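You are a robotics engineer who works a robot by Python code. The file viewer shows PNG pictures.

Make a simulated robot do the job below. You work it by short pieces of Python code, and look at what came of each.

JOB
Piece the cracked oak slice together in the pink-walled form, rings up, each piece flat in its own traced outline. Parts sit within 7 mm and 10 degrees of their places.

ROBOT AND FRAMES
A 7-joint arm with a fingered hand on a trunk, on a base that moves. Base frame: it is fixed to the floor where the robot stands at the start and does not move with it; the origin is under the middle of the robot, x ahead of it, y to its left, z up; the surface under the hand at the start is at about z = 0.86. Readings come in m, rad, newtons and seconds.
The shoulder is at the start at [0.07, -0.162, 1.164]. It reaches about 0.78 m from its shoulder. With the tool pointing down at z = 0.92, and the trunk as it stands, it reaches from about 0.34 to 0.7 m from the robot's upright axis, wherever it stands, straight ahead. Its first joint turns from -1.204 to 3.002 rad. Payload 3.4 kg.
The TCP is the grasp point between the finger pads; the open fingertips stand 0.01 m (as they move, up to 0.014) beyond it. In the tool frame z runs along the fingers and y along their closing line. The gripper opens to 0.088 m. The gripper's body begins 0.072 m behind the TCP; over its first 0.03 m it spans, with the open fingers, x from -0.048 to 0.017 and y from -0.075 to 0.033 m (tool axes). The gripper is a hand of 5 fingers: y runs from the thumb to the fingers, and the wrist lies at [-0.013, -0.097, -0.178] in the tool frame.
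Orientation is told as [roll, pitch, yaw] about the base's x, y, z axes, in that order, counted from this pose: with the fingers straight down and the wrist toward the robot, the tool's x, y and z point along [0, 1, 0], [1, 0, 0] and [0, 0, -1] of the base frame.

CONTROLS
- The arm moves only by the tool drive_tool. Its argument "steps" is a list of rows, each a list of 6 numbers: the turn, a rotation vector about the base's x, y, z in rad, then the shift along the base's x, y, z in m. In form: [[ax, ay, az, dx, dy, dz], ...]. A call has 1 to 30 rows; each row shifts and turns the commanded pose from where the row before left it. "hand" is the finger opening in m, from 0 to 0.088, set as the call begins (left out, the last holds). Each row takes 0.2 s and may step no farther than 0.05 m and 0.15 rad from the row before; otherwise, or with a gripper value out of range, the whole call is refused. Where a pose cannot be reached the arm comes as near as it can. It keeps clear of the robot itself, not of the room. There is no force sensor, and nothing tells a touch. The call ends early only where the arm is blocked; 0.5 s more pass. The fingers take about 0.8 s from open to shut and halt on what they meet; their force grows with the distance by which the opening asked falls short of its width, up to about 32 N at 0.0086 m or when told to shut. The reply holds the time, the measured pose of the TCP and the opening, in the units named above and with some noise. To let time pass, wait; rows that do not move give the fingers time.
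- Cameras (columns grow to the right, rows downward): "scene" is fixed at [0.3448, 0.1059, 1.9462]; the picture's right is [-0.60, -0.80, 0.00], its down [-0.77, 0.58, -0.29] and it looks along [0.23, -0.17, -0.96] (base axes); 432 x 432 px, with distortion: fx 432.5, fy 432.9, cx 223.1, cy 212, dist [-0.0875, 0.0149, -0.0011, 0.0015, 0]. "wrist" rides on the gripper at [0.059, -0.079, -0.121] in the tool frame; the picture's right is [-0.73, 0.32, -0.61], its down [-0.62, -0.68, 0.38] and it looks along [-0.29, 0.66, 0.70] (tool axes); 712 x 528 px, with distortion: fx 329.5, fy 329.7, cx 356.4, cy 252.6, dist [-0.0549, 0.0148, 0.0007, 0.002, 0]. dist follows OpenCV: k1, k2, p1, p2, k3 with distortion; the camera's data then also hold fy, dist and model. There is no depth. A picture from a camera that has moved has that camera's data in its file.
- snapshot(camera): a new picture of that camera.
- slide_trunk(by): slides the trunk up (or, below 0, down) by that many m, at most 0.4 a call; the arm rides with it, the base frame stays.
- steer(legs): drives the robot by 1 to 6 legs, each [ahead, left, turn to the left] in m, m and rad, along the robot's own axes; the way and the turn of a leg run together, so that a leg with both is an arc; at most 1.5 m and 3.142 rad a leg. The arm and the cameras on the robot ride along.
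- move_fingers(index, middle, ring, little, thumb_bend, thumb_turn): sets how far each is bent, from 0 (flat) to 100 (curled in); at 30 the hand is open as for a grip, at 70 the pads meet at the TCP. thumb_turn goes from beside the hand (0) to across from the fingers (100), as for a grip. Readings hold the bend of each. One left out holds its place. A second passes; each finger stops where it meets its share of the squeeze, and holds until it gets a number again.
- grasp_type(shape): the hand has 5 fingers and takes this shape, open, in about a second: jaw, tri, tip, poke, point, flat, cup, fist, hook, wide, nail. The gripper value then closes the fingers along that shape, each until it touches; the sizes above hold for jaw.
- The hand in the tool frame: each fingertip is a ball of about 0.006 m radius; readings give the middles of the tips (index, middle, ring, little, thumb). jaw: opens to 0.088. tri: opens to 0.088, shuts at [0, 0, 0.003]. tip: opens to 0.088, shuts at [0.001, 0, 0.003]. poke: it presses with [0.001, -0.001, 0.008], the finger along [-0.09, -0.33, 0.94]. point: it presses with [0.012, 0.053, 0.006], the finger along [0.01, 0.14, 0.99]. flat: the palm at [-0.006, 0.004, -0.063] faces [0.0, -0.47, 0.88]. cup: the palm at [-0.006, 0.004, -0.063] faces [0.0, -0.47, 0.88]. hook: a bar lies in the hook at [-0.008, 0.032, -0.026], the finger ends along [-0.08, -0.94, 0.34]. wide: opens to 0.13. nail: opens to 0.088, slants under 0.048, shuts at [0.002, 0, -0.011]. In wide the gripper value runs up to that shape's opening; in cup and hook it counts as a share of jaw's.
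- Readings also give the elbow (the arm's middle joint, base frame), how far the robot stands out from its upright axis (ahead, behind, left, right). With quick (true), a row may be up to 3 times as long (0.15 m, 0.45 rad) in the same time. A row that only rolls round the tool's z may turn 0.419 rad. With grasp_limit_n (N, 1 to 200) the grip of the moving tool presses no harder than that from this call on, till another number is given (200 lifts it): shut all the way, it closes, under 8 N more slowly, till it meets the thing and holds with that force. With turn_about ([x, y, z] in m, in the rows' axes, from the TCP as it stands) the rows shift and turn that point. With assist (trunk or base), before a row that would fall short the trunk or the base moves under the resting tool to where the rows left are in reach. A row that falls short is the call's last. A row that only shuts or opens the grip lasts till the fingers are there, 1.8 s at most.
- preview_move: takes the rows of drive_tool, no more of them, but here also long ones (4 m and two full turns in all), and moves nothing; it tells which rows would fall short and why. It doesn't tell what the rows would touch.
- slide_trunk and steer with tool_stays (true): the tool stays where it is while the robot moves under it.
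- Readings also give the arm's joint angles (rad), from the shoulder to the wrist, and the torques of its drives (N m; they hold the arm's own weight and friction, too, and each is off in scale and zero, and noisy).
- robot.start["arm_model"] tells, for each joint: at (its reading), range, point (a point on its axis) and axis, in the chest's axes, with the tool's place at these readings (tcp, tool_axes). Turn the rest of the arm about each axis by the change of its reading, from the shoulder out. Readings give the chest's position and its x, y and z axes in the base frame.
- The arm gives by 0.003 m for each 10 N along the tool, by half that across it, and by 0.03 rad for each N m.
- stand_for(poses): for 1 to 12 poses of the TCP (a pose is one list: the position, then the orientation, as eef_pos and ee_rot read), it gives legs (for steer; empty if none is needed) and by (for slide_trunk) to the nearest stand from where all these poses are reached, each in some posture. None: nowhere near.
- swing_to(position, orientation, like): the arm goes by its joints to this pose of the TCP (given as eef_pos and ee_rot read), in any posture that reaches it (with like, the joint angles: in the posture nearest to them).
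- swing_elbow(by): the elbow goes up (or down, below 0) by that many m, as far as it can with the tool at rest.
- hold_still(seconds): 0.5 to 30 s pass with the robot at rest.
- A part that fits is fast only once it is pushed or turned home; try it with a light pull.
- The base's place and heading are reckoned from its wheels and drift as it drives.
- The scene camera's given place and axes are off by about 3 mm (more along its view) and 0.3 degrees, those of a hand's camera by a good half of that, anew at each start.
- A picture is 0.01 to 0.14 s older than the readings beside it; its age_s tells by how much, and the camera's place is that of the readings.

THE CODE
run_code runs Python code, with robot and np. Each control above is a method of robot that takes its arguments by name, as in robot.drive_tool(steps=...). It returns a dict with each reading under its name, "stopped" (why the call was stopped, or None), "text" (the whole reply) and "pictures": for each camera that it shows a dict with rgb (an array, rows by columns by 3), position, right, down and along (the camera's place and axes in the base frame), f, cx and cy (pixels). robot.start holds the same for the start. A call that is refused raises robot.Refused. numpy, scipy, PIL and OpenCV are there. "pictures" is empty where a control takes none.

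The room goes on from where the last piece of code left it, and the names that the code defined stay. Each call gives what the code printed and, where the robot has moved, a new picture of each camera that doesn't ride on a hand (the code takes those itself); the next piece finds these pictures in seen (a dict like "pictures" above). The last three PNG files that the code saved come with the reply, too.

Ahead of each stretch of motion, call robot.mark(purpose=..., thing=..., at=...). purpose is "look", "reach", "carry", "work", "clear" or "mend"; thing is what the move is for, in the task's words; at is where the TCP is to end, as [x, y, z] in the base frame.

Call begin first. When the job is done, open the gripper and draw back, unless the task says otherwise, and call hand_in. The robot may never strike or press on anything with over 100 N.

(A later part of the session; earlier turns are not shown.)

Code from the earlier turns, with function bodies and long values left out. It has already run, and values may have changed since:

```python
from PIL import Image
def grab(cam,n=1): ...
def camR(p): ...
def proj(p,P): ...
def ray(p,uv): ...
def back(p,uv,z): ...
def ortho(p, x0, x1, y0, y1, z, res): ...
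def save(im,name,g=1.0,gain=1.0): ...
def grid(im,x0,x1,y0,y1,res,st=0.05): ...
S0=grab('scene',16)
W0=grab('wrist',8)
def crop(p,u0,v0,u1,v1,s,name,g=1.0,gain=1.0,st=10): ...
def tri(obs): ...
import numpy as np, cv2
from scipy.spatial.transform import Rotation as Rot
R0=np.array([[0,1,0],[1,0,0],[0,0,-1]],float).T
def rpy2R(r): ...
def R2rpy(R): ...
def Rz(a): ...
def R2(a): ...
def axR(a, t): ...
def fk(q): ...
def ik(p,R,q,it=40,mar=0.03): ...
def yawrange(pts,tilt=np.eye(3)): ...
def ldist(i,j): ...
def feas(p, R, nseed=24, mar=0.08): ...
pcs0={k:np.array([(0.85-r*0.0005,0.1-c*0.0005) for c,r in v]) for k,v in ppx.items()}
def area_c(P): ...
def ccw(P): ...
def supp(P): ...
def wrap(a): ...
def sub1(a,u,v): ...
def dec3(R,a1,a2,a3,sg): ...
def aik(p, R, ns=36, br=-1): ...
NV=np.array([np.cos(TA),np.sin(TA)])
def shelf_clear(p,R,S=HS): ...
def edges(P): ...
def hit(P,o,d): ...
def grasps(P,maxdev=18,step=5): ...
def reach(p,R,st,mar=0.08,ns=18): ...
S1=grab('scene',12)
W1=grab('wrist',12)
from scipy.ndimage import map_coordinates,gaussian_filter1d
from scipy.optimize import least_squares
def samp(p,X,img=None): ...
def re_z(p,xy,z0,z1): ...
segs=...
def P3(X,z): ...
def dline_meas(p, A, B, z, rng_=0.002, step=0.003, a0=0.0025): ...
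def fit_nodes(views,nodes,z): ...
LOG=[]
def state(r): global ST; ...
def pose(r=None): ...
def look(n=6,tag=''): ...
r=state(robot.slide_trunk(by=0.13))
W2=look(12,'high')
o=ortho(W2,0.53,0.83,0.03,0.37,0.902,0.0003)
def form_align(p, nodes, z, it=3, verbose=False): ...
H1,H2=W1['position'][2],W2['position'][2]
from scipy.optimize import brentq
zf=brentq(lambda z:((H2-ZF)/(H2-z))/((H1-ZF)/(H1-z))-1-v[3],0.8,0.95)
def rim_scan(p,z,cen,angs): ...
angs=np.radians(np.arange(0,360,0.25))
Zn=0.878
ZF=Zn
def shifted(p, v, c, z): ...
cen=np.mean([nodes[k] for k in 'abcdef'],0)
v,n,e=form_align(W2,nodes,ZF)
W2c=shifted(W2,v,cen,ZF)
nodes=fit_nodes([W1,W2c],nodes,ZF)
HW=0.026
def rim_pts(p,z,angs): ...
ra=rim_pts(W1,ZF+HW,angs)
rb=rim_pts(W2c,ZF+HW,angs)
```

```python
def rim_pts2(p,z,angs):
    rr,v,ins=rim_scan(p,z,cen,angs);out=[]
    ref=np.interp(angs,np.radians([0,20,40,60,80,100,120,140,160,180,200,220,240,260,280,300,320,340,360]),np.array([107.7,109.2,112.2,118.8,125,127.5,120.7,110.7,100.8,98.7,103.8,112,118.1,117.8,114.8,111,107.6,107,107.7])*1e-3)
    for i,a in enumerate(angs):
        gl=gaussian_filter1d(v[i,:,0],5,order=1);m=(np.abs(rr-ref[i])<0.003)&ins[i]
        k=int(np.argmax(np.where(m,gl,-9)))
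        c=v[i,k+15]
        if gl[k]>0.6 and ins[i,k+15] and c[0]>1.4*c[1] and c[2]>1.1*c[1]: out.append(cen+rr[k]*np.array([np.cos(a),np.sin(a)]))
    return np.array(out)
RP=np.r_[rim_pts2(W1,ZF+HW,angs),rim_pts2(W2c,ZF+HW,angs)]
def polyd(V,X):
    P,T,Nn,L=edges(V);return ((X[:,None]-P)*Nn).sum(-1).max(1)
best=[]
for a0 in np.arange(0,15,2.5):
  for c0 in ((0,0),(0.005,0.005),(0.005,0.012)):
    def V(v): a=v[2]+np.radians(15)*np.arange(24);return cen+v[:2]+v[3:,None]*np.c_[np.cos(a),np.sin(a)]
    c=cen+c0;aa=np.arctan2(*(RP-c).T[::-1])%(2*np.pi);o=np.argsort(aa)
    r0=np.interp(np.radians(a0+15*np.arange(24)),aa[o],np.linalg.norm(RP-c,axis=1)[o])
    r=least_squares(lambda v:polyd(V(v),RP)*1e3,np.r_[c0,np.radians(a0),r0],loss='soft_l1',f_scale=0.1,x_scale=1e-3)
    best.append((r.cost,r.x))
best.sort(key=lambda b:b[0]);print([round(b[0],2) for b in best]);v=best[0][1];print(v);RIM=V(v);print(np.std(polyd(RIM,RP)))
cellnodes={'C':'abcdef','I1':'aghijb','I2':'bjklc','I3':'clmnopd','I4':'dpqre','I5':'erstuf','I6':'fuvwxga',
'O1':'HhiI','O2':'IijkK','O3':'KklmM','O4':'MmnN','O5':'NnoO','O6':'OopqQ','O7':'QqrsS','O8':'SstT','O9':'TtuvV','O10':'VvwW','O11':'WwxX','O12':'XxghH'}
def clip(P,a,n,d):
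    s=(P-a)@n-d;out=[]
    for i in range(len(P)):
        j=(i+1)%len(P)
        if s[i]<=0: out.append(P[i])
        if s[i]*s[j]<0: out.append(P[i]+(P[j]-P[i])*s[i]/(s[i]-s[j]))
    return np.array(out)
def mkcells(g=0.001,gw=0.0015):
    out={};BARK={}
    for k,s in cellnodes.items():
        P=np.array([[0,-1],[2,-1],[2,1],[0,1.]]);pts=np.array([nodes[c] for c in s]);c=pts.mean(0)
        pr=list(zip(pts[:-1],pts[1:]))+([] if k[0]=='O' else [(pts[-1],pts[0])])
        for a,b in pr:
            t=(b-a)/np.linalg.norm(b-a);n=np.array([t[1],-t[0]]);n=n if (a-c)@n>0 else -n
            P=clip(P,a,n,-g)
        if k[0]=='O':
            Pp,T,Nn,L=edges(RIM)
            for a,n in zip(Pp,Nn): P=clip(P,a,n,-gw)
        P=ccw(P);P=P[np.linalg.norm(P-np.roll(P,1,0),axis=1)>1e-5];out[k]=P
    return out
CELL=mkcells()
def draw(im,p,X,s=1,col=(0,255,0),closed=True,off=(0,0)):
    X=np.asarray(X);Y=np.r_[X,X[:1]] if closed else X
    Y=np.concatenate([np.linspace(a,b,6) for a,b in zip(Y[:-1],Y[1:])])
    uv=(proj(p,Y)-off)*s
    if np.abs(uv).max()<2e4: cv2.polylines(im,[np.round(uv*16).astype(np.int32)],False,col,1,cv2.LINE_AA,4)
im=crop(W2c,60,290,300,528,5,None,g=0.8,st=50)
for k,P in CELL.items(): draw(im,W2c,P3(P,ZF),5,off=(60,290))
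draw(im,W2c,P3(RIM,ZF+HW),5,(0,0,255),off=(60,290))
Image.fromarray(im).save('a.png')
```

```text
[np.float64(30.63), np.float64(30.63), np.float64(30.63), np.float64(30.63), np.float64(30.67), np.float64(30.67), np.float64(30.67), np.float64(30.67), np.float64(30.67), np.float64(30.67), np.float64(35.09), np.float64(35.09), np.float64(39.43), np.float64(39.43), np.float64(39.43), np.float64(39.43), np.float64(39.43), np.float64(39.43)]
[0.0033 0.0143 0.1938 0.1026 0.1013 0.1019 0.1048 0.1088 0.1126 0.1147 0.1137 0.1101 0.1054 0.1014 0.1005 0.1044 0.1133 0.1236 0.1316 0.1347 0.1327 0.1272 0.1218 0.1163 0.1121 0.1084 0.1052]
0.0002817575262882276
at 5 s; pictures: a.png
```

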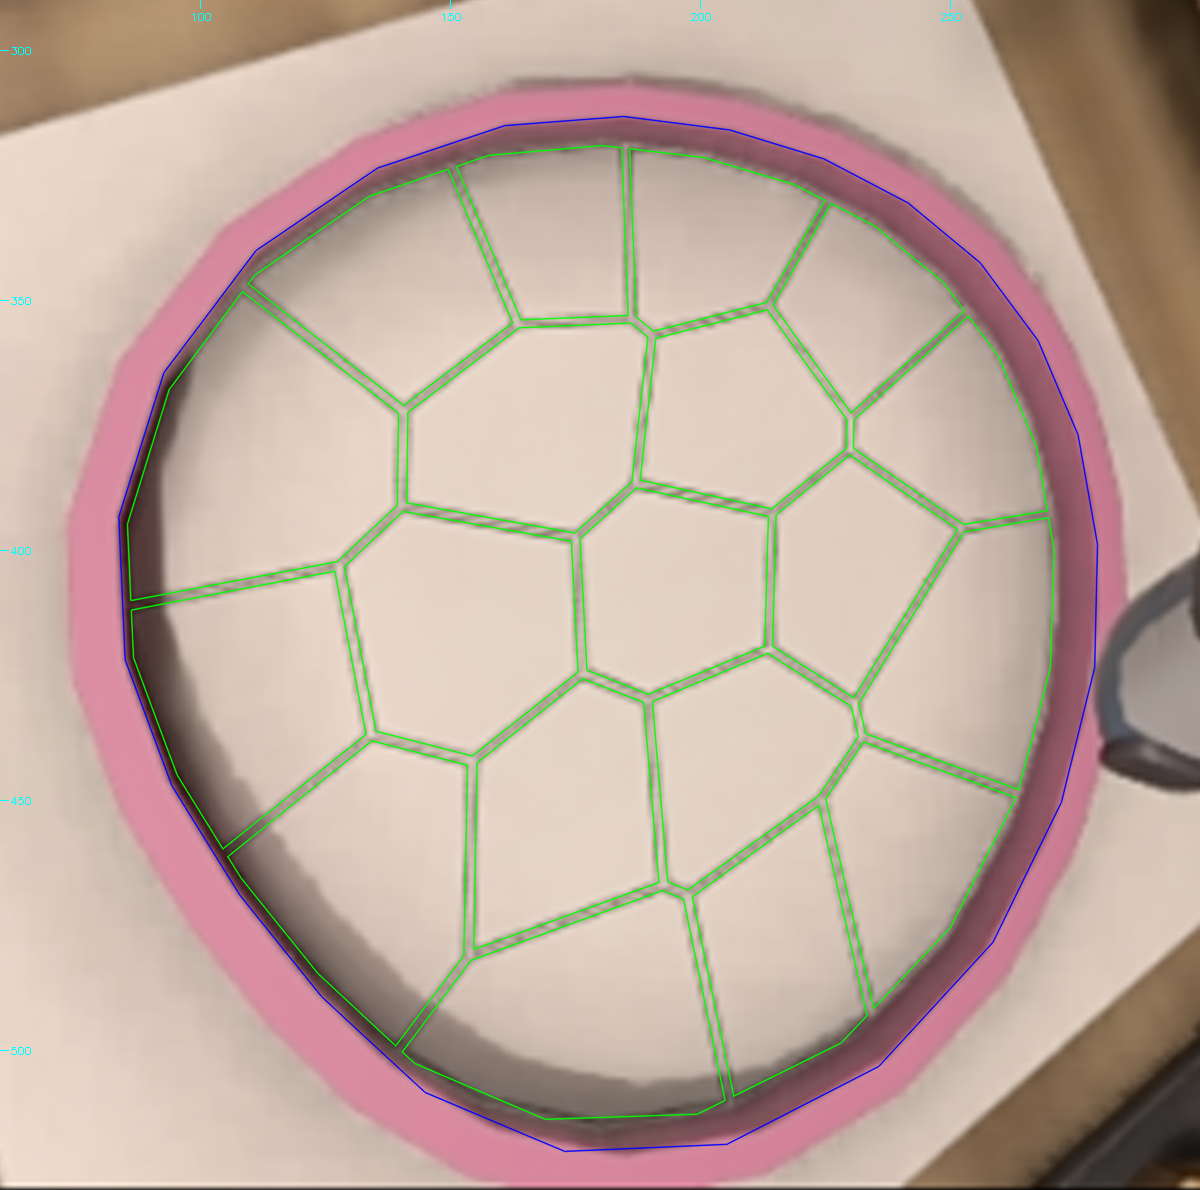

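```python
CC={k:area_c(P)[1] for k,P in CELL.items()}
def model(k):
    P,T,Nn,L=edges(CELL[k]);mid=P+T*L[:,None]/2
    bark=(polyd(RIM,mid)>-0.0022)&(polyd(RIM,P)>-0.0022)&(polyd(RIM,P+T*L[:,None])>-0.0022)
    return P-CC[k],T,Nn,L,bark
def mpts(k,step=0.002,a0=0.0025,bw=0.003):
    P,T,Nn,L,bark=model(k);X=[];N=[];B=[];I=[]
    for i in range(len(P)):
        a=a0+(bw if (bark[i-1] and not bark[i]) else 0);b=L[i]-a0-(bw if (bark[(i+1)%len(P)] and not bark[i]) else 0)
        if b-a<0.001: continue
        n=max(1,int((b-a)/step))
        for s in a+(np.arange(n)+.5)*(b-a)/n:
            X.append(P[i]+T[i]*s-(Nn[i]*bw if bark[i] else 0));N.append(Nn[i]);B.append(bark[i]);I.append(i)
    return np.array(X),np.array(N),np.array(B),np.array(I)
def place(k,v):
    # v=(x,y,theta): cell outline moved so that its centroid is at x,y, turned by theta
    return (CELL[k]-CC[k])@R2(v[2]).T+v[:2]
def edge_meas(p,X3,N3,rng_,sig,img=None):
    # along normals N3: strongest fall of brightness going outward
    of=np.arange(-rng_-3*sig,rng_+3*sig+1e-6,1e-4);T3=np.cross(N3,[0,0,1.])
    Xs=X3[:,None,None]+N3[:,None,None]*of[None,None,:,None]+T3[:,None,None]*np.array([-8e-4,-4e-4,0,4e-4,8e-4])[None,:,None,None]
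    v,ins=samp(p,Xs,img);v=v.mean(1);y=np.log(0.6*v[...,0]+0.4*v[...,1]+6).clip(0)
    y=np.sqrt(np.clip(0.6*v[...,0]+0.4*v[...,1],1,None))
    g=-gaussian_filter1d(y,sig/1e-4,axis=1,order=1);m=np.abs(of)<=rng_
    j=np.argmax(np.where(m,g,-9),1);r=np.arange(len(j));j=np.clip(j,1,len(of)-2)
    den=g[r,j-1]-2*g[r,j]+g[r,j+1];dj=np.where(den<-1e-9,0.5*(g[r,j-1]-g[r,j+1])/np.minimum(den,-1e-9),0).clip(-1,1)
    inn=v[r,np.clip(j-int(3*sig/1e-4),0,None)]
    wood=(inn[:,0]>1.12*inn[:,1])&(inn[:,1]>1.15*inn[:,2])
    ok=ins.all((1,2))&wood&(np.abs(of[j])<rng_-1e-4)&(g[r,j]>0.02)
    return of[j]+dj*1e-4,g[r,j],ok
def fit_piece(p,k,v,z,freez=False,rngs=(3e-3,2e-3,1.2e-3,1e-3),sig=3e-4,ins0=0.0,bw=0.003,freein=False):
    X,N,B,I=mpts(k,bw=bw);v=np.r_[v[:3],z,ins0,0.];c=p['position']
    for rg in rngs:
        Xw=(X-N*(v[4]*~B+v[5]*B)[:,None])@R2(v[2]).T+v[:2];Nw=N@R2(v[2]).T
        d,s,ok=edge_meas(p,P3(Xw,v[3]),P3(Nw,0),rg,sig)
        if ok.sum()<8: return v,0,9,None
        Y=P3(Xw+Nw*d[:,None],v[3])-c;w=np.clip(s/np.median(s[ok]),0,1.2)*ok;v0=v.copy()
        def f(u):
            Yz=c[:2]+Y[:,:2]*((u[3]-c[2])/Y[:,2:3]);Yl=(Yz-u[:2])@R2(u[2])
            e=((Yl-X)*N).sum(1)+u[4]*~B+u[5]*B
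            return np.r_[e*1e3*w,(u[3]-z)*(1 if freez else 1e6),(u[4]-ins0)*(1 if freein else 1e6),u[5]*(300 if B.any() else 1e6)]
        r=least_squares(f,v,loss='cauchy',f_scale=max(0.2,rg*200),x_scale=[1e-3,1e-3,3e-2,1e-3,1e-3,1e-3]);v=r.x
    e=r.fun[:len(X)]/np.maximum(w,1e-6);good=ok&(np.abs(e)<0.5)
    return v,good.mean(),np.sqrt(np.mean(e[good]**2)),dict(e=e,ok=ok,I=I,good=good)
pcs0[18]=np.array([(0.85-r*0.0005,0.1-c*0.0005) for c,r in [(810,846),(890,839),(914,862),(907,940),(869,952),(811,907)]])
pcs0[13]=np.array([(0.85-r*0.0005,0.1-c*0.0005) for c,r in [(713,737),(770,768),(740,815),(696,852),(653,795),(655,785)]])
TR={}
for k,P in pcs0.items():
    out=[];h=supp(P)
    for c,C in CELL.items():
        if (c[0]=='O')!=(k not in(7,9,11,16,17,18,19)): continue
        g=supp(C);e=[np.sqrt(np.mean((np.roll(g,-a)-h)**2)) for a in range(360)]
        a=int(np.argmin(e));out.append((round(e[a]*1000,2),c,(a+180)%360-180))
    out.sort();print(k,[(float(a),b,c) for a,b,c in out[:3]])
    TR[out[0][1]]=(k,np.r_[area_c(P)[1],-np.radians(out[0][2])])
print(len(TR),set(CELL)-set(TR))
im=crop(W0,0,160,460,528,3,None,g=0.7,st=50)
for c,(k,v) in TR.items():
    if k in(14,15,16,17,18,19): continue
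    v0=v.copy();v0[:2]=re_z(W0,v[:2],0.88,0.89)
    u,fr,e,_=fit_piece(W0,c,v0,0.89,freez=True,sig=4e-4);print(k,c,u,fr,e)
    draw(im,W0,P3(place(c,u),u[3]),3,off=(0,160))
Image.fromarray(im).save('a.png')
```

```text
1 [(1.1, 'O7', -111), (2.36, 'O8', -123), (2.58, 'O4', -146)]
2 [(0.59, 'O11', -47), (2.74, 'O8', -50), (3.32, 'O1', -96)]
3 [(1.16, 'O6', 25), (3.91, 'O9', -53), (4.36, 'O3', 125)]
4 [(0.56, 'O4', -97), (2.28, 'O2', -35), (2.45, 'O12', 23)]
5 [(0.95, 'O3', 30), (3.56, 'O9', 71), (4.77, 'O2', -80)]
8 [(0.44, 'O10', -179), (1.94, 'O1', 6), (2.27, 'O12', 133)]
9 [(0.86, 'I5', -10), (2.28, 'I6', -105), (2.43, 'I2', 112)]
10 [(0.66, 'O1', -18), (2.19, 'O8', 137), (2.27, 'O10', 158)]
11 [(0.65, 'C', -35), (2.43, 'I1', 145), (2.5, 'I5', -29)]
12 [(0.5, 'O9', 90), (3.03, 'O2', -57), (3.47, 'O6', 168)]
13 [(1.16, 'O8', -67), (1.76, 'O1', 138), (1.77, 'O5', 105)]
14 [(0.52, 'O2', -4), (2.13, 'O4', -67), (2.25, 'O12', 52)]
15 [(1.09, 'O5', 78), (2.45, 'O1', 108), (2.7, 'O8', -94)]
16 [(0.97, 'I4', 95), (2.38, 'I3', 17), (2.64, 'I1', -13)]
17 [(0.88, 'I3', 36), (2.11, 'I5', -68), (2.15, 'I4', 112)]
18 [(1.2, 'I6', -51), (2.87, 'I5', -113), (3.06, 'I1', -129)]
19 [(1.06, 'I2', 139), (2.14, 'I5', 18), (2.18, 'I1', -152)]
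17 {'O12', 'I1'}
1 O7 [ 0.7465 -0.1152  1.898   0.8989  0.      0.0025] 0.9833333333333333 0.1943381543703526
2 O11 [ 0.6801 -0.1814  0.825   0.8937  0.     -0.0018] 0.9473684210526315 0.16508650327228772
3 O6 [ 0.6484 -0.0482 -0.4067  0.8925  0.      0.0026] 0.855072463768116 0.16879128146499556
4 O4 [ 0.6069 -0.1552  1.6999  0.8896  0.      0.0028] 0.9411764705882353 0.1656953845712251
5 O3 [ 0.6245 -0.2569 -0.496   0.8896  0.      0.0035] 0.8974358974358975 0.19270265003421067
8 O10 [ 0.539  -0.1192  3.1486  0.8874  0.     -0.0026] 0.9848484848484849 0.10202404712743382
9 I5 [ 0.5136 -0.1923  0.1645  0.8868 -0.      0.    ] 1.0 0.11357620764451305
10 O1 [ 0.5304 -0.3964  0.3249  0.8896  0.      0.0032] 0.8852459016393442 0.20552184805383789
11 C [ 0.4928 -0.0203  0.5917  0.8875  0.      0.    ] 0.7377049180327869 0.1528733616309311
12 O9 [ 0.4369 -0.147  -1.5777  0.8881  0.      0.003 ] 0.7777777777777778 0.1216668458542352
13 O8 [ 0.4534 -0.2535  1.2012  0.888   0.      0.0021] 1.0 0.13795953558833815
at 5 s; pictures: a.png
```

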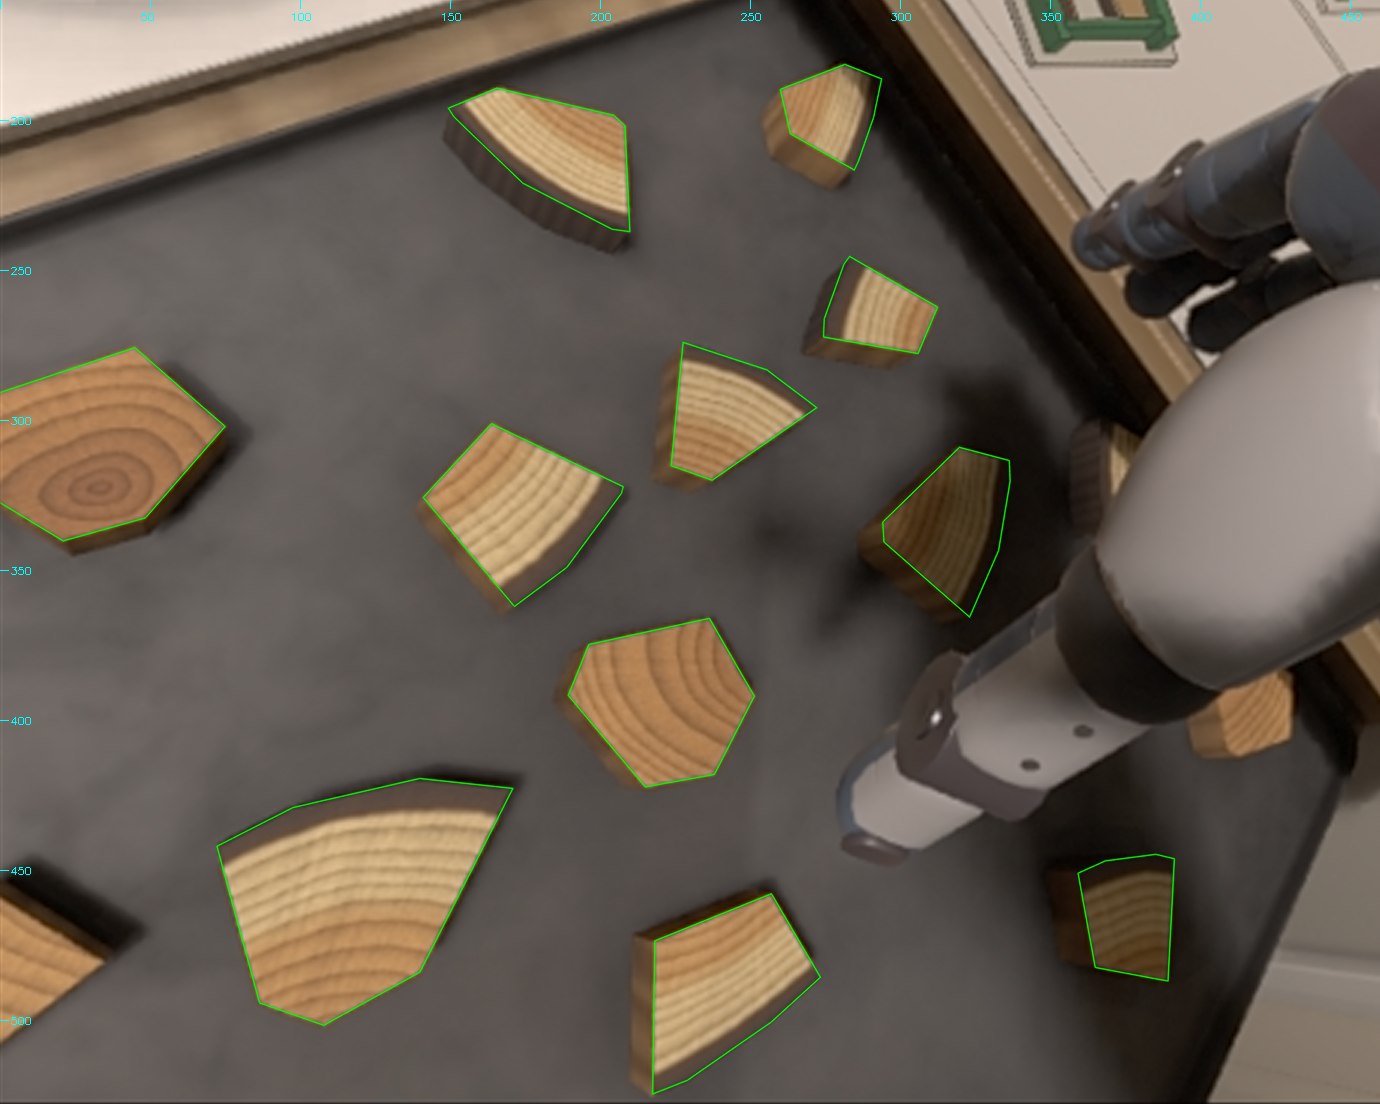

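```python
a=crop(W1,270,50,330,110,10,None,g=0.7);b=crop(W2,225,115,285,175,10,None,g=0.7)
c=crop(W1,440,420,500,500,10,None,g=0.7)[:600+200];d=crop(W2,350,410,410,490,10,None,g=0.7)
Image.fromarray(np.vstack([np.hstack([a,b]),np.hstack([c,d])])).save('a.png')
```

```text
at 5 s; pictures: a.png
```

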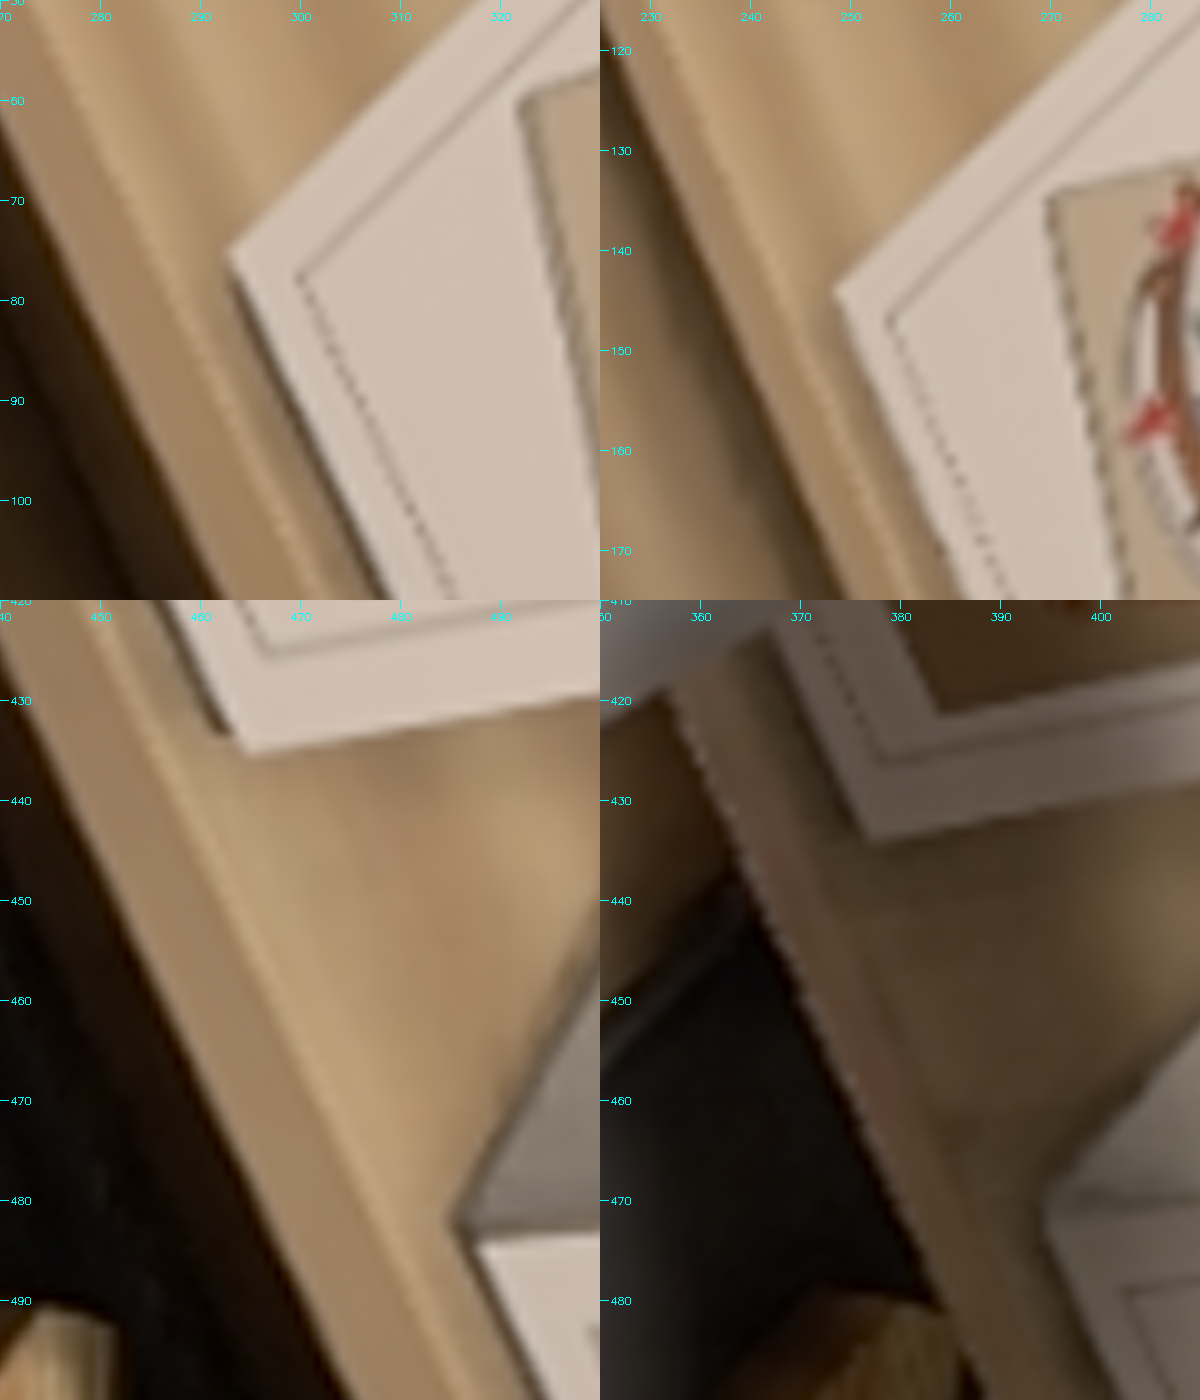

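```python
for a,b in [((299.8,77.7),(253.8,146.8)),((466.7,425.5),(378.5,426.5)),((293,75.5),(248.5,144)),((464.7,435.5),(377.3,434.3))]:
    X,e=tri([(W1,a),(W2c,b)]);print(X,e,X[:2]@NV)
def plane(p,a,b):
    n=np.cross(*ray(p,[a,b]));n/=np.linalg.norm(n);return n,n@p['position']
def line2(pl1,pl2):
    for y in (0.35,0.0,-0.4):
        X=np.linalg.solve(np.array([pl1[0],pl2[0],[0,1,0]]),[pl1[1],pl2[1],y]);print(X,X[:2]@NV)
print('bottom');line2(plane(W1,(270,61.5),(475.7,500)),plane(W2c,(225,115.5),(388,490)))
print('top');line2(plane(W1,(274,50),(486,500)),plane(W2c,(229.5,115),(394.5,490)))
for z in(1.0,1.005):
  print(z,[ (X[:2]@NV).round(4) for X in back(W0,[(170,0),(355,248),(447,375),(517.5,471.5)],z)])
```

```text
[0.9001 0.411  1.0208] 0.0001755048956202669 0.7231347564980916
[0.7666 0.0284 1.0205] 0.0001542974023722496 0.7180079214881485
[0.9019 0.4203 1.0141] 0.00011322338383364359 0.7218896163027303
[0.7615 0.0209 1.0148] 0.00016456950607231593 0.7154662916198544
bottom
[0.8699 0.35   0.9971] 0.7139328479115185
[0.7431 0.     1.0011] 0.7047060394564238
[ 0.5981 -0.4     1.0057] 0.6941611155077444
top
[0.8663 0.35   1.0137] 0.7104897062663711
[0.7438 0.     1.0129] 0.7053240684753296
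[ 0.6037 -0.4     1.012 ] 0.699420482428425
1.0 [np.float64(0.6949), np.float64(0.7012), np.float64(0.7009), np.float64(0.7012)]
1.005 [np.float64(0.6899), np.float64(0.6961), np.float64(0.6957), np.float64(0.696)]
at 5 s; pictures: none, as the robot has not moved
```

```python
TA=np.radians(-19.3);NV=np.array([np.cos(TA),np.sin(TA)]);TV=np.array([-NV[1],NV[0]])
HS=[(0.006,0.031,0.005,0.008),(0.007,0.037,-0.025,0.011),(0.007,0.030,-0.05,0.012)]
for x in (0.007,-0.007,-0.022,-0.036):
    for y,z,r in [(0.005,-0.022,0.012),(0.023,-0.04,0.012),(0.023,-0.058,0.012),(0.019,-0.074,0.013),(0.005,-0.092,0.014),(-0.012,-0.11,0.014),(-0.03,-0.128,0.016),(-0.035,-0.09,0.013),(-0.06,-0.1,0.014)]:
        HS.append((x,y,z,r))
HS+=[(0,-0.032,0.005,0.008),(0,-0.042,-0.025,0.011),(0,-0.05,-0.06,0.018),(-0.013,-0.056,-0.124,0.038),(-0.013,-0.075,-0.148,0.045),(-0.013,-0.097,-0.178,0.058),(0.063,-0.087,-0.13,0.027),(0.035,-0.08,-0.135,0.02)]
HS=np.array(HS)
def shelf_clear(p,R,S=None):
    S=HS if S is None else S
    X=p[...,None,:]+np.einsum('...ij,kj->...ki',R,S[:,:3])
    n=X[...,:2]@NV;z=X[...,2]
    dn=0.701+np.clip(z-1.02,0,1)*0.26-n;dz=0.997-z
    d=np.where((dn>0)&(dz>0),np.hypot(dn,dz),np.maximum(dn,dz))
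    return (d-S[:,3]).min(-1)
ZT=0.888
for c,(k,v) in list(TR.items()):
    src=W0 if k in(1,2,3,4,5,8,9,10,11,12,13) else None
    if src is not None:
        v0=v.copy();v0[:2]=re_z(W0,v[:2],0.88,ZT);u,fr,e,_=fit_piece(W0,c,v0,ZT,sig=4e-4,bw=0.0055)
    us=None
    if k not in(1,):
        Sx=S0 if k in(3,4,8,9,11,12,14,15) else S1
        v0=v.copy();v0[:2]=re_z(S0,v[:2],0.88,ZT);us,fs,es,_=fit_piece(Sx,c,v0,ZT,sig=8e-4,rngs=(4e-3,3e-3,2e-3),bw=0.0055)
    print(k,c,None if src is None else (u[:3],round(fr,2)),None if us is None else (us[:3],round(fs,2)))
    TR[c]=(k,v,u[:3] if src is not None else None,None if us is None else us[:3])
```

```text
1 O7 (array([ 0.7554, -0.1144,  1.8954]), np.float64(0.86)) None
2 O11 (array([ 0.6843, -0.1832,  0.8305]), np.float64(1.0)) (array([ 0.6863, -0.1806,  0.8225]), np.float64(0.95))
3 O6 (array([ 0.6515, -0.0474, -0.4076]), np.float64(0.85)) (array([ 0.6534, -0.0459, -0.3939]), np.float64(0.78))
4 O4 (array([ 0.6075, -0.1554,  1.6989]), np.float64(0.94)) (array([ 0.6095, -0.1532,  1.6965]), np.float64(0.89))
5 O3 (array([ 0.6253, -0.2575, -0.4951]), np.float64(0.88)) (array([ 0.6275, -0.2545, -0.4957]), np.float64(0.88))
8 O10 (array([ 0.5388, -0.1192,  3.1455]), np.float64(0.9)) (array([ 0.5414, -0.1173,  3.1397]), np.float64(0.98))
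9 I5 (array([ 0.5133, -0.192 ,  0.1644]), np.float64(1.0)) (array([ 0.5161, -0.19  ,  0.1883]), np.float64(0.84))
10 O1 (array([ 0.5307, -0.3978,  0.3247]), np.float64(0.88)) (array([ 0.5346, -0.3942,  0.3403]), np.float64(0.86))
11 C (array([ 0.4927, -0.0204,  0.5909]), np.float64(0.72)) (array([ 0.4951, -0.0195,  0.601 ]), np.float64(0.8))
12 O9 (array([ 0.4368, -0.147 , -1.579 ]), np.float64(0.77)) (array([ 0.4396, -0.1454, -1.5987]), np.float64(0.7))
13 O8 (array([ 0.4534, -0.2535,  1.2013]), np.float64(1.0)) (array([ 0.457 , -0.251 ,  1.1907]), np.float64(0.86))
14 O2 None (array([0.4133, 0.0173, 0.0873]), np.float64(0.92))
15 O5 None (array([ 0.3853, -0.0837, -1.3977]), np.float64(0.85))
16 I4 None (array([ 0.355 , -0.1574, -1.6654]), np.float64(0.89))
17 I3 None (array([ 0.3415, -0.2276, -0.6522]), np.float64(0.93))
18 I6 None (array([ 0.4041, -0.3292,  0.8963]), np.float64(0.85))
19 I2 None (array([ 0.3075, -0.3342, -2.4496]), np.float64(0.84))
at 5 s; pictures: none, as the robot has not moved
```

```python
POSE={c:(t[2].copy() if t[2] is not None else t[3]-[0.0027,0.002,0]) for c,t in TR.items()}
POSE['I1']=np.array([0.632,-0.432,0.0]);POSE['O12']=np.array([0.69,-0.335,0.0])
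def segd(P,x):
    P,T,Nn,L=edges(P);s=np.clip(((x-P)*T).sum(1),0,L);d=np.linalg.norm(P+T*s[:,None]-x,axis=1).min()
    return -d if ((x-P)*Nn).sum(1).max()<0 else d
def cgrasps(k,maxdev=20,step=4):
    P=CELL[k];c=CC[k];out=[];bark=model(k)[4]
    for a in range(0,180,step):
        d=np.array([np.cos(np.radians(a)),np.sin(np.radians(a))]);l=np.array([-d[1],d[0]]);best={}
        for s in np.arange(-0.009,0.0091,0.001):
            o=c+l*s;t1,i1,x1,m1,n1=hit(P,o,d);t2,i2,x2,m2,n2=hit(P,o,-d)
            if bark[i1]: m1=min(np.linalg.norm(x1-P[j]) for j in range(len(P)) if bark[j]!=bark[j-1])
            if bark[i2]: m2=min(np.linalg.norm(x2-P[j]) for j in range(len(P)) if bark[j]!=bark[j-1])
            dev=np.degrees(np.arccos(min(n1@d,-n2@d,1)))
            if dev<=maxdev and min(m1,m2)>0.0035 and t1+t2<0.068:
                sc=dev+abs(s)*700+max(0,0.008-min(m1,m2))*2000
                if 'b' not in best or sc<best['b']['sc']:
                    best['b']=dict(k=k,sc=sc,a=a,dev=dev,s=s,b1=x1+n1*0.006,b2=x2+n2*0.006,m=min(m1,m2))
        if best:
            g=best['b'];g['mid']=(g['b1']+g['b2'])/2;g['w']=np.linalg.norm(g['b1']-g['b2'])-0.012;bl=set()
            for b,dd in((g['b1'],d),(g['b2'],-d)):
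                for x,rad in((b,0.008),(b+dd*0.007,0.009)):
                    for j,Q in CELL.items():
                        if j!=k and segd(Q,x)<rad+0.001: bl.add(j)
                    if -segd(RIM,x)<rad+0.001: bl.add('W')
            g['bl']=bl;out.append(g);h=dict(g);h['a']=a-180;h['b1'],h['b2']=g['b2'],g['b1'];out.append(h)
    return out
GR={k:cgrasps(k) for k in CELL}
def Rtool(yaw,roll=0,pitch=0): return Rz(yaw)@Rot.from_euler('xy',[roll,pitch]).as_matrix()@R0
def stand(): 
    x,y,h=ST['robot x, y, heading'];return (x,y,h,ST['chest position'][2]-1.164)
def evalg(k,st,pose_=None,rolls=(0,),st2=None):
    v=POSE[k] if pose_ is None else pose_;out=[]
    for ro in rolls:
        G=GR[k];a=np.radians([g['a'] for g in G]);mid=np.array([g['mid'] for g in G])
        Ra=np.array([Rtool(x+v[2],np.radians(ro)) for x in a]);Rb=np.array([Rtool(x,np.radians(ro)) for x in a])
        pa=P3((mid-CC[k])@R2(v[2]).T+v[:2],0.891);pb=P3(mid,0.905)
        ca=np.minimum(shelf_clear(pa,Ra),shelf_clear(pa+[0,0,0.03],Ra));cb=np.minimum(shelf_clear(pb,Rb),shelf_clear(pb+[0,0,0.028],Rb))
        ma=np.minimum(reach(pa,Ra,st),reach(pa+[0,0,0.04],Ra,st));s2=st if st2 is None else st2;mb=np.minimum(reach(pb,Rb,s2),reach(pb+[0,0,0.04],Rb,s2))
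        for i,g in enumerate(G): out.append(dict(g,roll=ro,y0=np.degrees(wrap(a[i]+v[2])),ca=ca[i],cb=cb[i],ma=ma[i],mb=mb[i]))
    return out
def show(E,cm=0.008,mm=0.06):
    for e in sorted(E,key=lambda e:(e['roll'],e['a'])):
        if min(e['ca'],e['cb'])>cm and min(e['ma'],e['mb'])>mm:
            print('   pick %4d place %4d roll %3d dev %2d sc %2d w %2d clr %3d %3d mar %.2f %.2f'%(e['y0'],e['a'],e['roll'],e['dev'],e['sc'],e['w']*1e3,e['ca']*1e3,e['cb']*1e3,e['ma'],e['mb']),sorted(e['bl']))
for k in CELL:
    if k in('I1','O12'): continue
    print(k,TR[k][0],'n=%.3f'%(POSE[k][:2]@NV),'turn',int(-np.degrees(wrap(POSE[k][2]))));show([e for e in evalg(k,stand()) if e['a']%8==0 or e['sc']<8])
```

```text
C 11 n=0.472 turn -33
   pick  -14 place  -48 roll   0 dev 12 sc 12 w 45 clr 188  94 mar 0.18 0.12 ['I2', 'I5']
   pick   -6 place  -40 roll   0 dev  4 sc  4 w 44 clr 186  93 mar 0.21 0.17 ['I2', 'I5']
   pick   -2 place  -36 roll   0 dev  6 sc  6 w 44 clr 184  93 mar 0.23 0.17 ['I2', 'I5']
   pick    1 place  -32 roll   0 dev 10 sc 10 w 44 clr 182  92 mar 0.24 0.17 ['I2', 'I5']
   pick    9 place  -24 roll   0 dev 18 sc 19 w 45 clr 179  93 mar 0.28 0.16 ['I2', 'I5']
   pick   49 place   16 roll   0 dev 15 sc 15 w 45 clr 176  85 mar 0.36 0.55 ['I1', 'I4']
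   pick   57 place   24 roll   0 dev  7 sc  9 w 44 clr 180  85 mar 0.38 0.65 ['I1', 'I4']
   pick   65 place   32 roll   0 dev 10 sc 15 w 44 clr 185  86 mar 0.34 0.69 ['I1', 'I4']
   pick   73 place   40 roll   0 dev 18 sc 28 w 44 clr 174  88 mar 0.32 0.73 ['I1', 'I4', 'I6']
   pick   81 place   48 roll   0 dev 16 sc 18 w 42 clr 147  77 mar 0.36 0.77 ['I1', 'I3', 'I4']
   pick  105 place   72 roll   0 dev 17 sc 22 w 45 clr 125  86 mar 0.42 0.78 ['I3', 'I6']
   pick  113 place   80 roll   0 dev 17 sc 19 w 46 clr 113  70 mar 0.34 0.76 ['I3', 'I6']
I2 19 n=0.399 turn 140
   pick -140 place    0 roll   0 dev 12 sc 17 w 49 clr 181  46 mar 0.26 0.46 ['I3', 'O2']
   pick -132 place    8 roll   0 dev  4 sc  6 w 49 clr 185  44 mar 0.20 0.56 ['I3', 'O2']
   pick -128 place   12 roll   0 dev  0 sc  0 w 49 clr 188  43 mar 0.15 0.61 ['I3', 'O2']
   pick -124 place   16 roll   0 dev  4 sc  4 w 49 clr 191  43 mar 0.09 0.66 ['I3', 'O2']
   pick  -52 place   88 roll   0 dev 13 sc 14 w 44 clr 260   8 mar 0.34 0.51 ['I1', 'O3']
I3 17 n=0.396 turn 37
   pick  -77 place  -40 roll   0 dev 12 sc 22 w 48 clr 266  88 mar 0.19 0.14 ['I2', 'I4', 'O3', 'O4']
   pick  -69 place  -32 roll   0 dev  4 sc 13 w 48 clr 268  89 mar 0.18 0.13 ['I2', 'I4', 'O3', 'O4']
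   pick  -61 place  -24 roll   0 dev 10 sc 23 w 49 clr 267  90 mar 0.21 0.17 ['I2', 'I4', 'O3', 'O4']
   pick   18 place   56 roll   0 dev 17 sc 17 w 41 clr 252  81 mar 0.19 0.82 ['C', 'O5']
   pick   26 place   64 roll   0 dev  9 sc  9 w 40 clr 250  82 mar 0.11 0.84 ['C', 'O5']
   pick   30 place   68 roll   0 dev  5 sc  5 w 40 clr 250  83 mar 0.09 0.84 ['C', 'O5']
   pick   34 place   72 roll   0 dev  9 sc  9 w 40 clr 250  77 mar 0.09 0.81 ['C', 'O5']
   pick   42 place   80 roll   0 dev 17 sc 17 w 41 clr 250  64 mar 0.09 0.72 ['C', 'O4', 'O5']
I4 16 n=0.385 turn 95
   pick  -55 place   40 roll   0 dev 18 sc 23 w 47 clr 277 113 mar 0.20 0.57 ['C', 'O6']
   pick  -31 place   64 roll   0 dev 18 sc 18 w 45 clr 271 124 mar 0.20 0.70 ['I5', 'O6']
   pick  -23 place   72 roll   0 dev 15 sc 15 w 45 clr 271 119 mar 0.20 0.76 ['I5', 'O6']
   pick   32 place  128 roll   0 dev 17 sc 17 w 39 clr 261  44 mar 0.13 0.31 ['I3', 'O7']
   pick   40 place  136 roll   0 dev  9 sc  9 w 38 clr 261  39 mar 0.09 0.25 ['I3', 'O7']
   pick   44 place  140 roll   0 dev  5 sc  5 w 38 clr 261  37 mar 0.09 0.26 ['I3', 'O7']
   pick   48 place  144 roll   0 dev  2 sc  2 w 38 clr 262  36 mar 0.10 0.21 ['I3', 'O7']
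   pick   52 place  148 roll   0 dev  6 sc  6 w 38 clr 262  35 mar 0.10 0.18 ['I3', 'O7']
   pick   56 place  152 roll   0 dev 10 sc 10 w 38 clr 262  35 mar 0.07 0.14 ['I3', 'O7']
I5 9 n=0.548 turn -9
   pick  -30 place  -40 roll   0 dev 13 sc 13 w 46 clr 112 136 mar 0.37 0.09 ['C', 'O8']
   pick  -22 place  -32 roll   0 dev  5 sc  5 w 45 clr 112 136 mar 0.42 0.13 ['C', 'O8']
   pick  -18 place  -28 roll   0 dev  7 sc  7 w 45 clr 112 136 mar 0.42 0.15 ['C', 'O8']
   pick  -14 place  -24 roll   0 dev 11 sc 11 w 45 clr 112 136 mar 0.42 0.15 ['C', 'O8']
   pick   -6 place  -16 roll   0 dev 19 sc 21 w 46 clr 110 137 mar 0.42 0.14 ['C', 'O8']
   pick   25 place   16 roll   0 dev 16 sc 22 w 48 clr  99 128 mar 0.34 0.42 ['I6', 'O7']
   pick   33 place   24 roll   0 dev  8 sc  9 w 47 clr 100 128 mar 0.37 0.53 ['I6', 'O7']
   pick   37 place   28 roll   0 dev  4 sc  4 w 47 clr 100 128 mar 0.36 0.54 ['I6', 'O7']
   pick   41 place   32 roll   0 dev  6 sc  6 w 47 clr 100 127 mar 0.32 0.55 ['I6', 'O7']
   pick   49 place   40 roll   0 dev 14 sc 14 w 48 clr 100 127 mar 0.33 0.58 ['I6', 'O7']
   pick   89 place   80 roll   0 dev 13 sc 20 w 55 clr  70 116 mar 0.09 0.74 ['I4', 'O9']
I6 18 n=0.488 turn -51
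   pick  -28 place  -80 roll   0 dev 11 sc 15 w 50 clr 171 120 mar 0.40 0.06 ['C', 'O10']
   pick    3 place  -48 roll   0 dev 10 sc 17 w 52 clr 166 114 mar 0.31 0.10 ['I1', 'O9']
   pick   11 place  -40 roll   0 dev  5 sc  7 w 52 clr 163 113 mar 0.28 0.14 ['I1', 'O9']
   pick   19 place  -32 roll   0 dev 13 sc 13 w 53 clr 162 111 mar 0.30 0.19 ['I1', 'O9']
O1 10 n=0.632 turn -18
   pick  -61 place  -80 roll   0 dev 12 sc 12 w 44 clr  38  29 mar 0.33 0.07 ['O12', 'O2']
O2 14 n=0.383 turn -5
O3 5 n=0.675 turn 28
O4 4 n=0.625 turn -97
   pick   25 place  -72 roll   0 dev  9 sc 20 w 46 clr  32  66 mar 0.59 0.06 ['I3', 'W']
O5 15 n=0.389 turn 80
   pick  -24 place   56 roll   0 dev 17 sc 17 w 50 clr 267  91 mar 0.11 0.74 ['I3', 'W']
   pick  -16 place   64 roll   0 dev  9 sc  9 w 49 clr 269  93 mar 0.14 0.81 ['I3', 'W']
   pick   -8 place   72 roll   0 dev 13 sc 13 w 49 clr 271  87 mar 0.18 0.78 ['I3', 'W']
   pick    0 place   80 roll   0 dev  6 sc  8 w 51 clr 267  71 mar 0.23 0.68 ['I3', 'W']
   pick    7 place   88 roll   0 dev 14 sc 20 w 52 clr 264  60 mar 0.21 0.58 ['I3', 'I4', 'O6', 'W']
   pick   55 place  136 roll   0 dev 15 sc 15 w 34 clr 258   8 mar 0.13 0.17 ['O4', 'O6']
O6 3 n=0.631 turn 23
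   pick   16 place   40 roll   0 dev 16 sc 16 w 40 clr  20 130 mar 0.89 0.47 ['I4', 'W']
   pick   24 place   48 roll   0 dev 12 sc 12 w 40 clr  19 131 mar 0.94 0.52 ['I4', 'W']
O7 1 n=0.751 turn -108
O8 13 n=0.512 turn -68
   pick   44 place  -24 roll   0 dev  6 sc  6 w 36 clr 134 177 mar 0.25 0.09 ['I5', 'W']
   pick   48 place  -20 roll   0 dev  6 sc  6 w 36 clr 135 177 mar 0.26 0.11 ['I5', 'W']
   pick   52 place  -16 roll   0 dev 10 sc 10 w 36 clr 135 177 mar 0.22 0.12 ['I5', 'W']
   pick   60 place   -8 roll   0 dev 18 sc 18 w 37 clr 136 179 mar 0.12 0.12 ['I5', 'W']
O9 12 n=0.461 turn 90
   pick    5 place   96 roll   0 dev 14 sc 16 w 55 clr 193 111 mar 0.27 0.70 ['I5', 'W']
   pick   21 place  112 roll   0 dev 18 sc 23 w 49 clr 195  94 mar 0.28 0.55 ['I5', 'W']
   pick   37 place  128 roll   0 dev 14 sc 15 w 50 clr 187  73 mar 0.20 0.39 ['I6', 'W']
   pick   45 place  136 roll   0 dev  6 sc  6 w 49 clr 186  68 mar 0.20 0.29 ['I6', 'W']
   pick   53 place  144 roll   0 dev 13 sc 15 w 50 clr 188  66 mar 0.21 0.20 ['I6', 'W']
   pick   61 place  152 roll   0 dev  9 sc 14 w 53 clr 195  68 mar 0.20 0.17 ['I6', 'W']
   pick   69 place  160 roll   0 dev 17 sc 24 w 54 clr 193  69 mar 0.21 0.09 ['I6', 'W']
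O10 8 n=0.548 turn 179
   pick  108 place  -72 roll   0 dev 19 sc 21 w 49 clr  36 136 mar 0.13 0.06 ['I6', 'W']
O11 2 n=0.706 turn -47
at 5 s; pictures: none, as the robot has not moved
```

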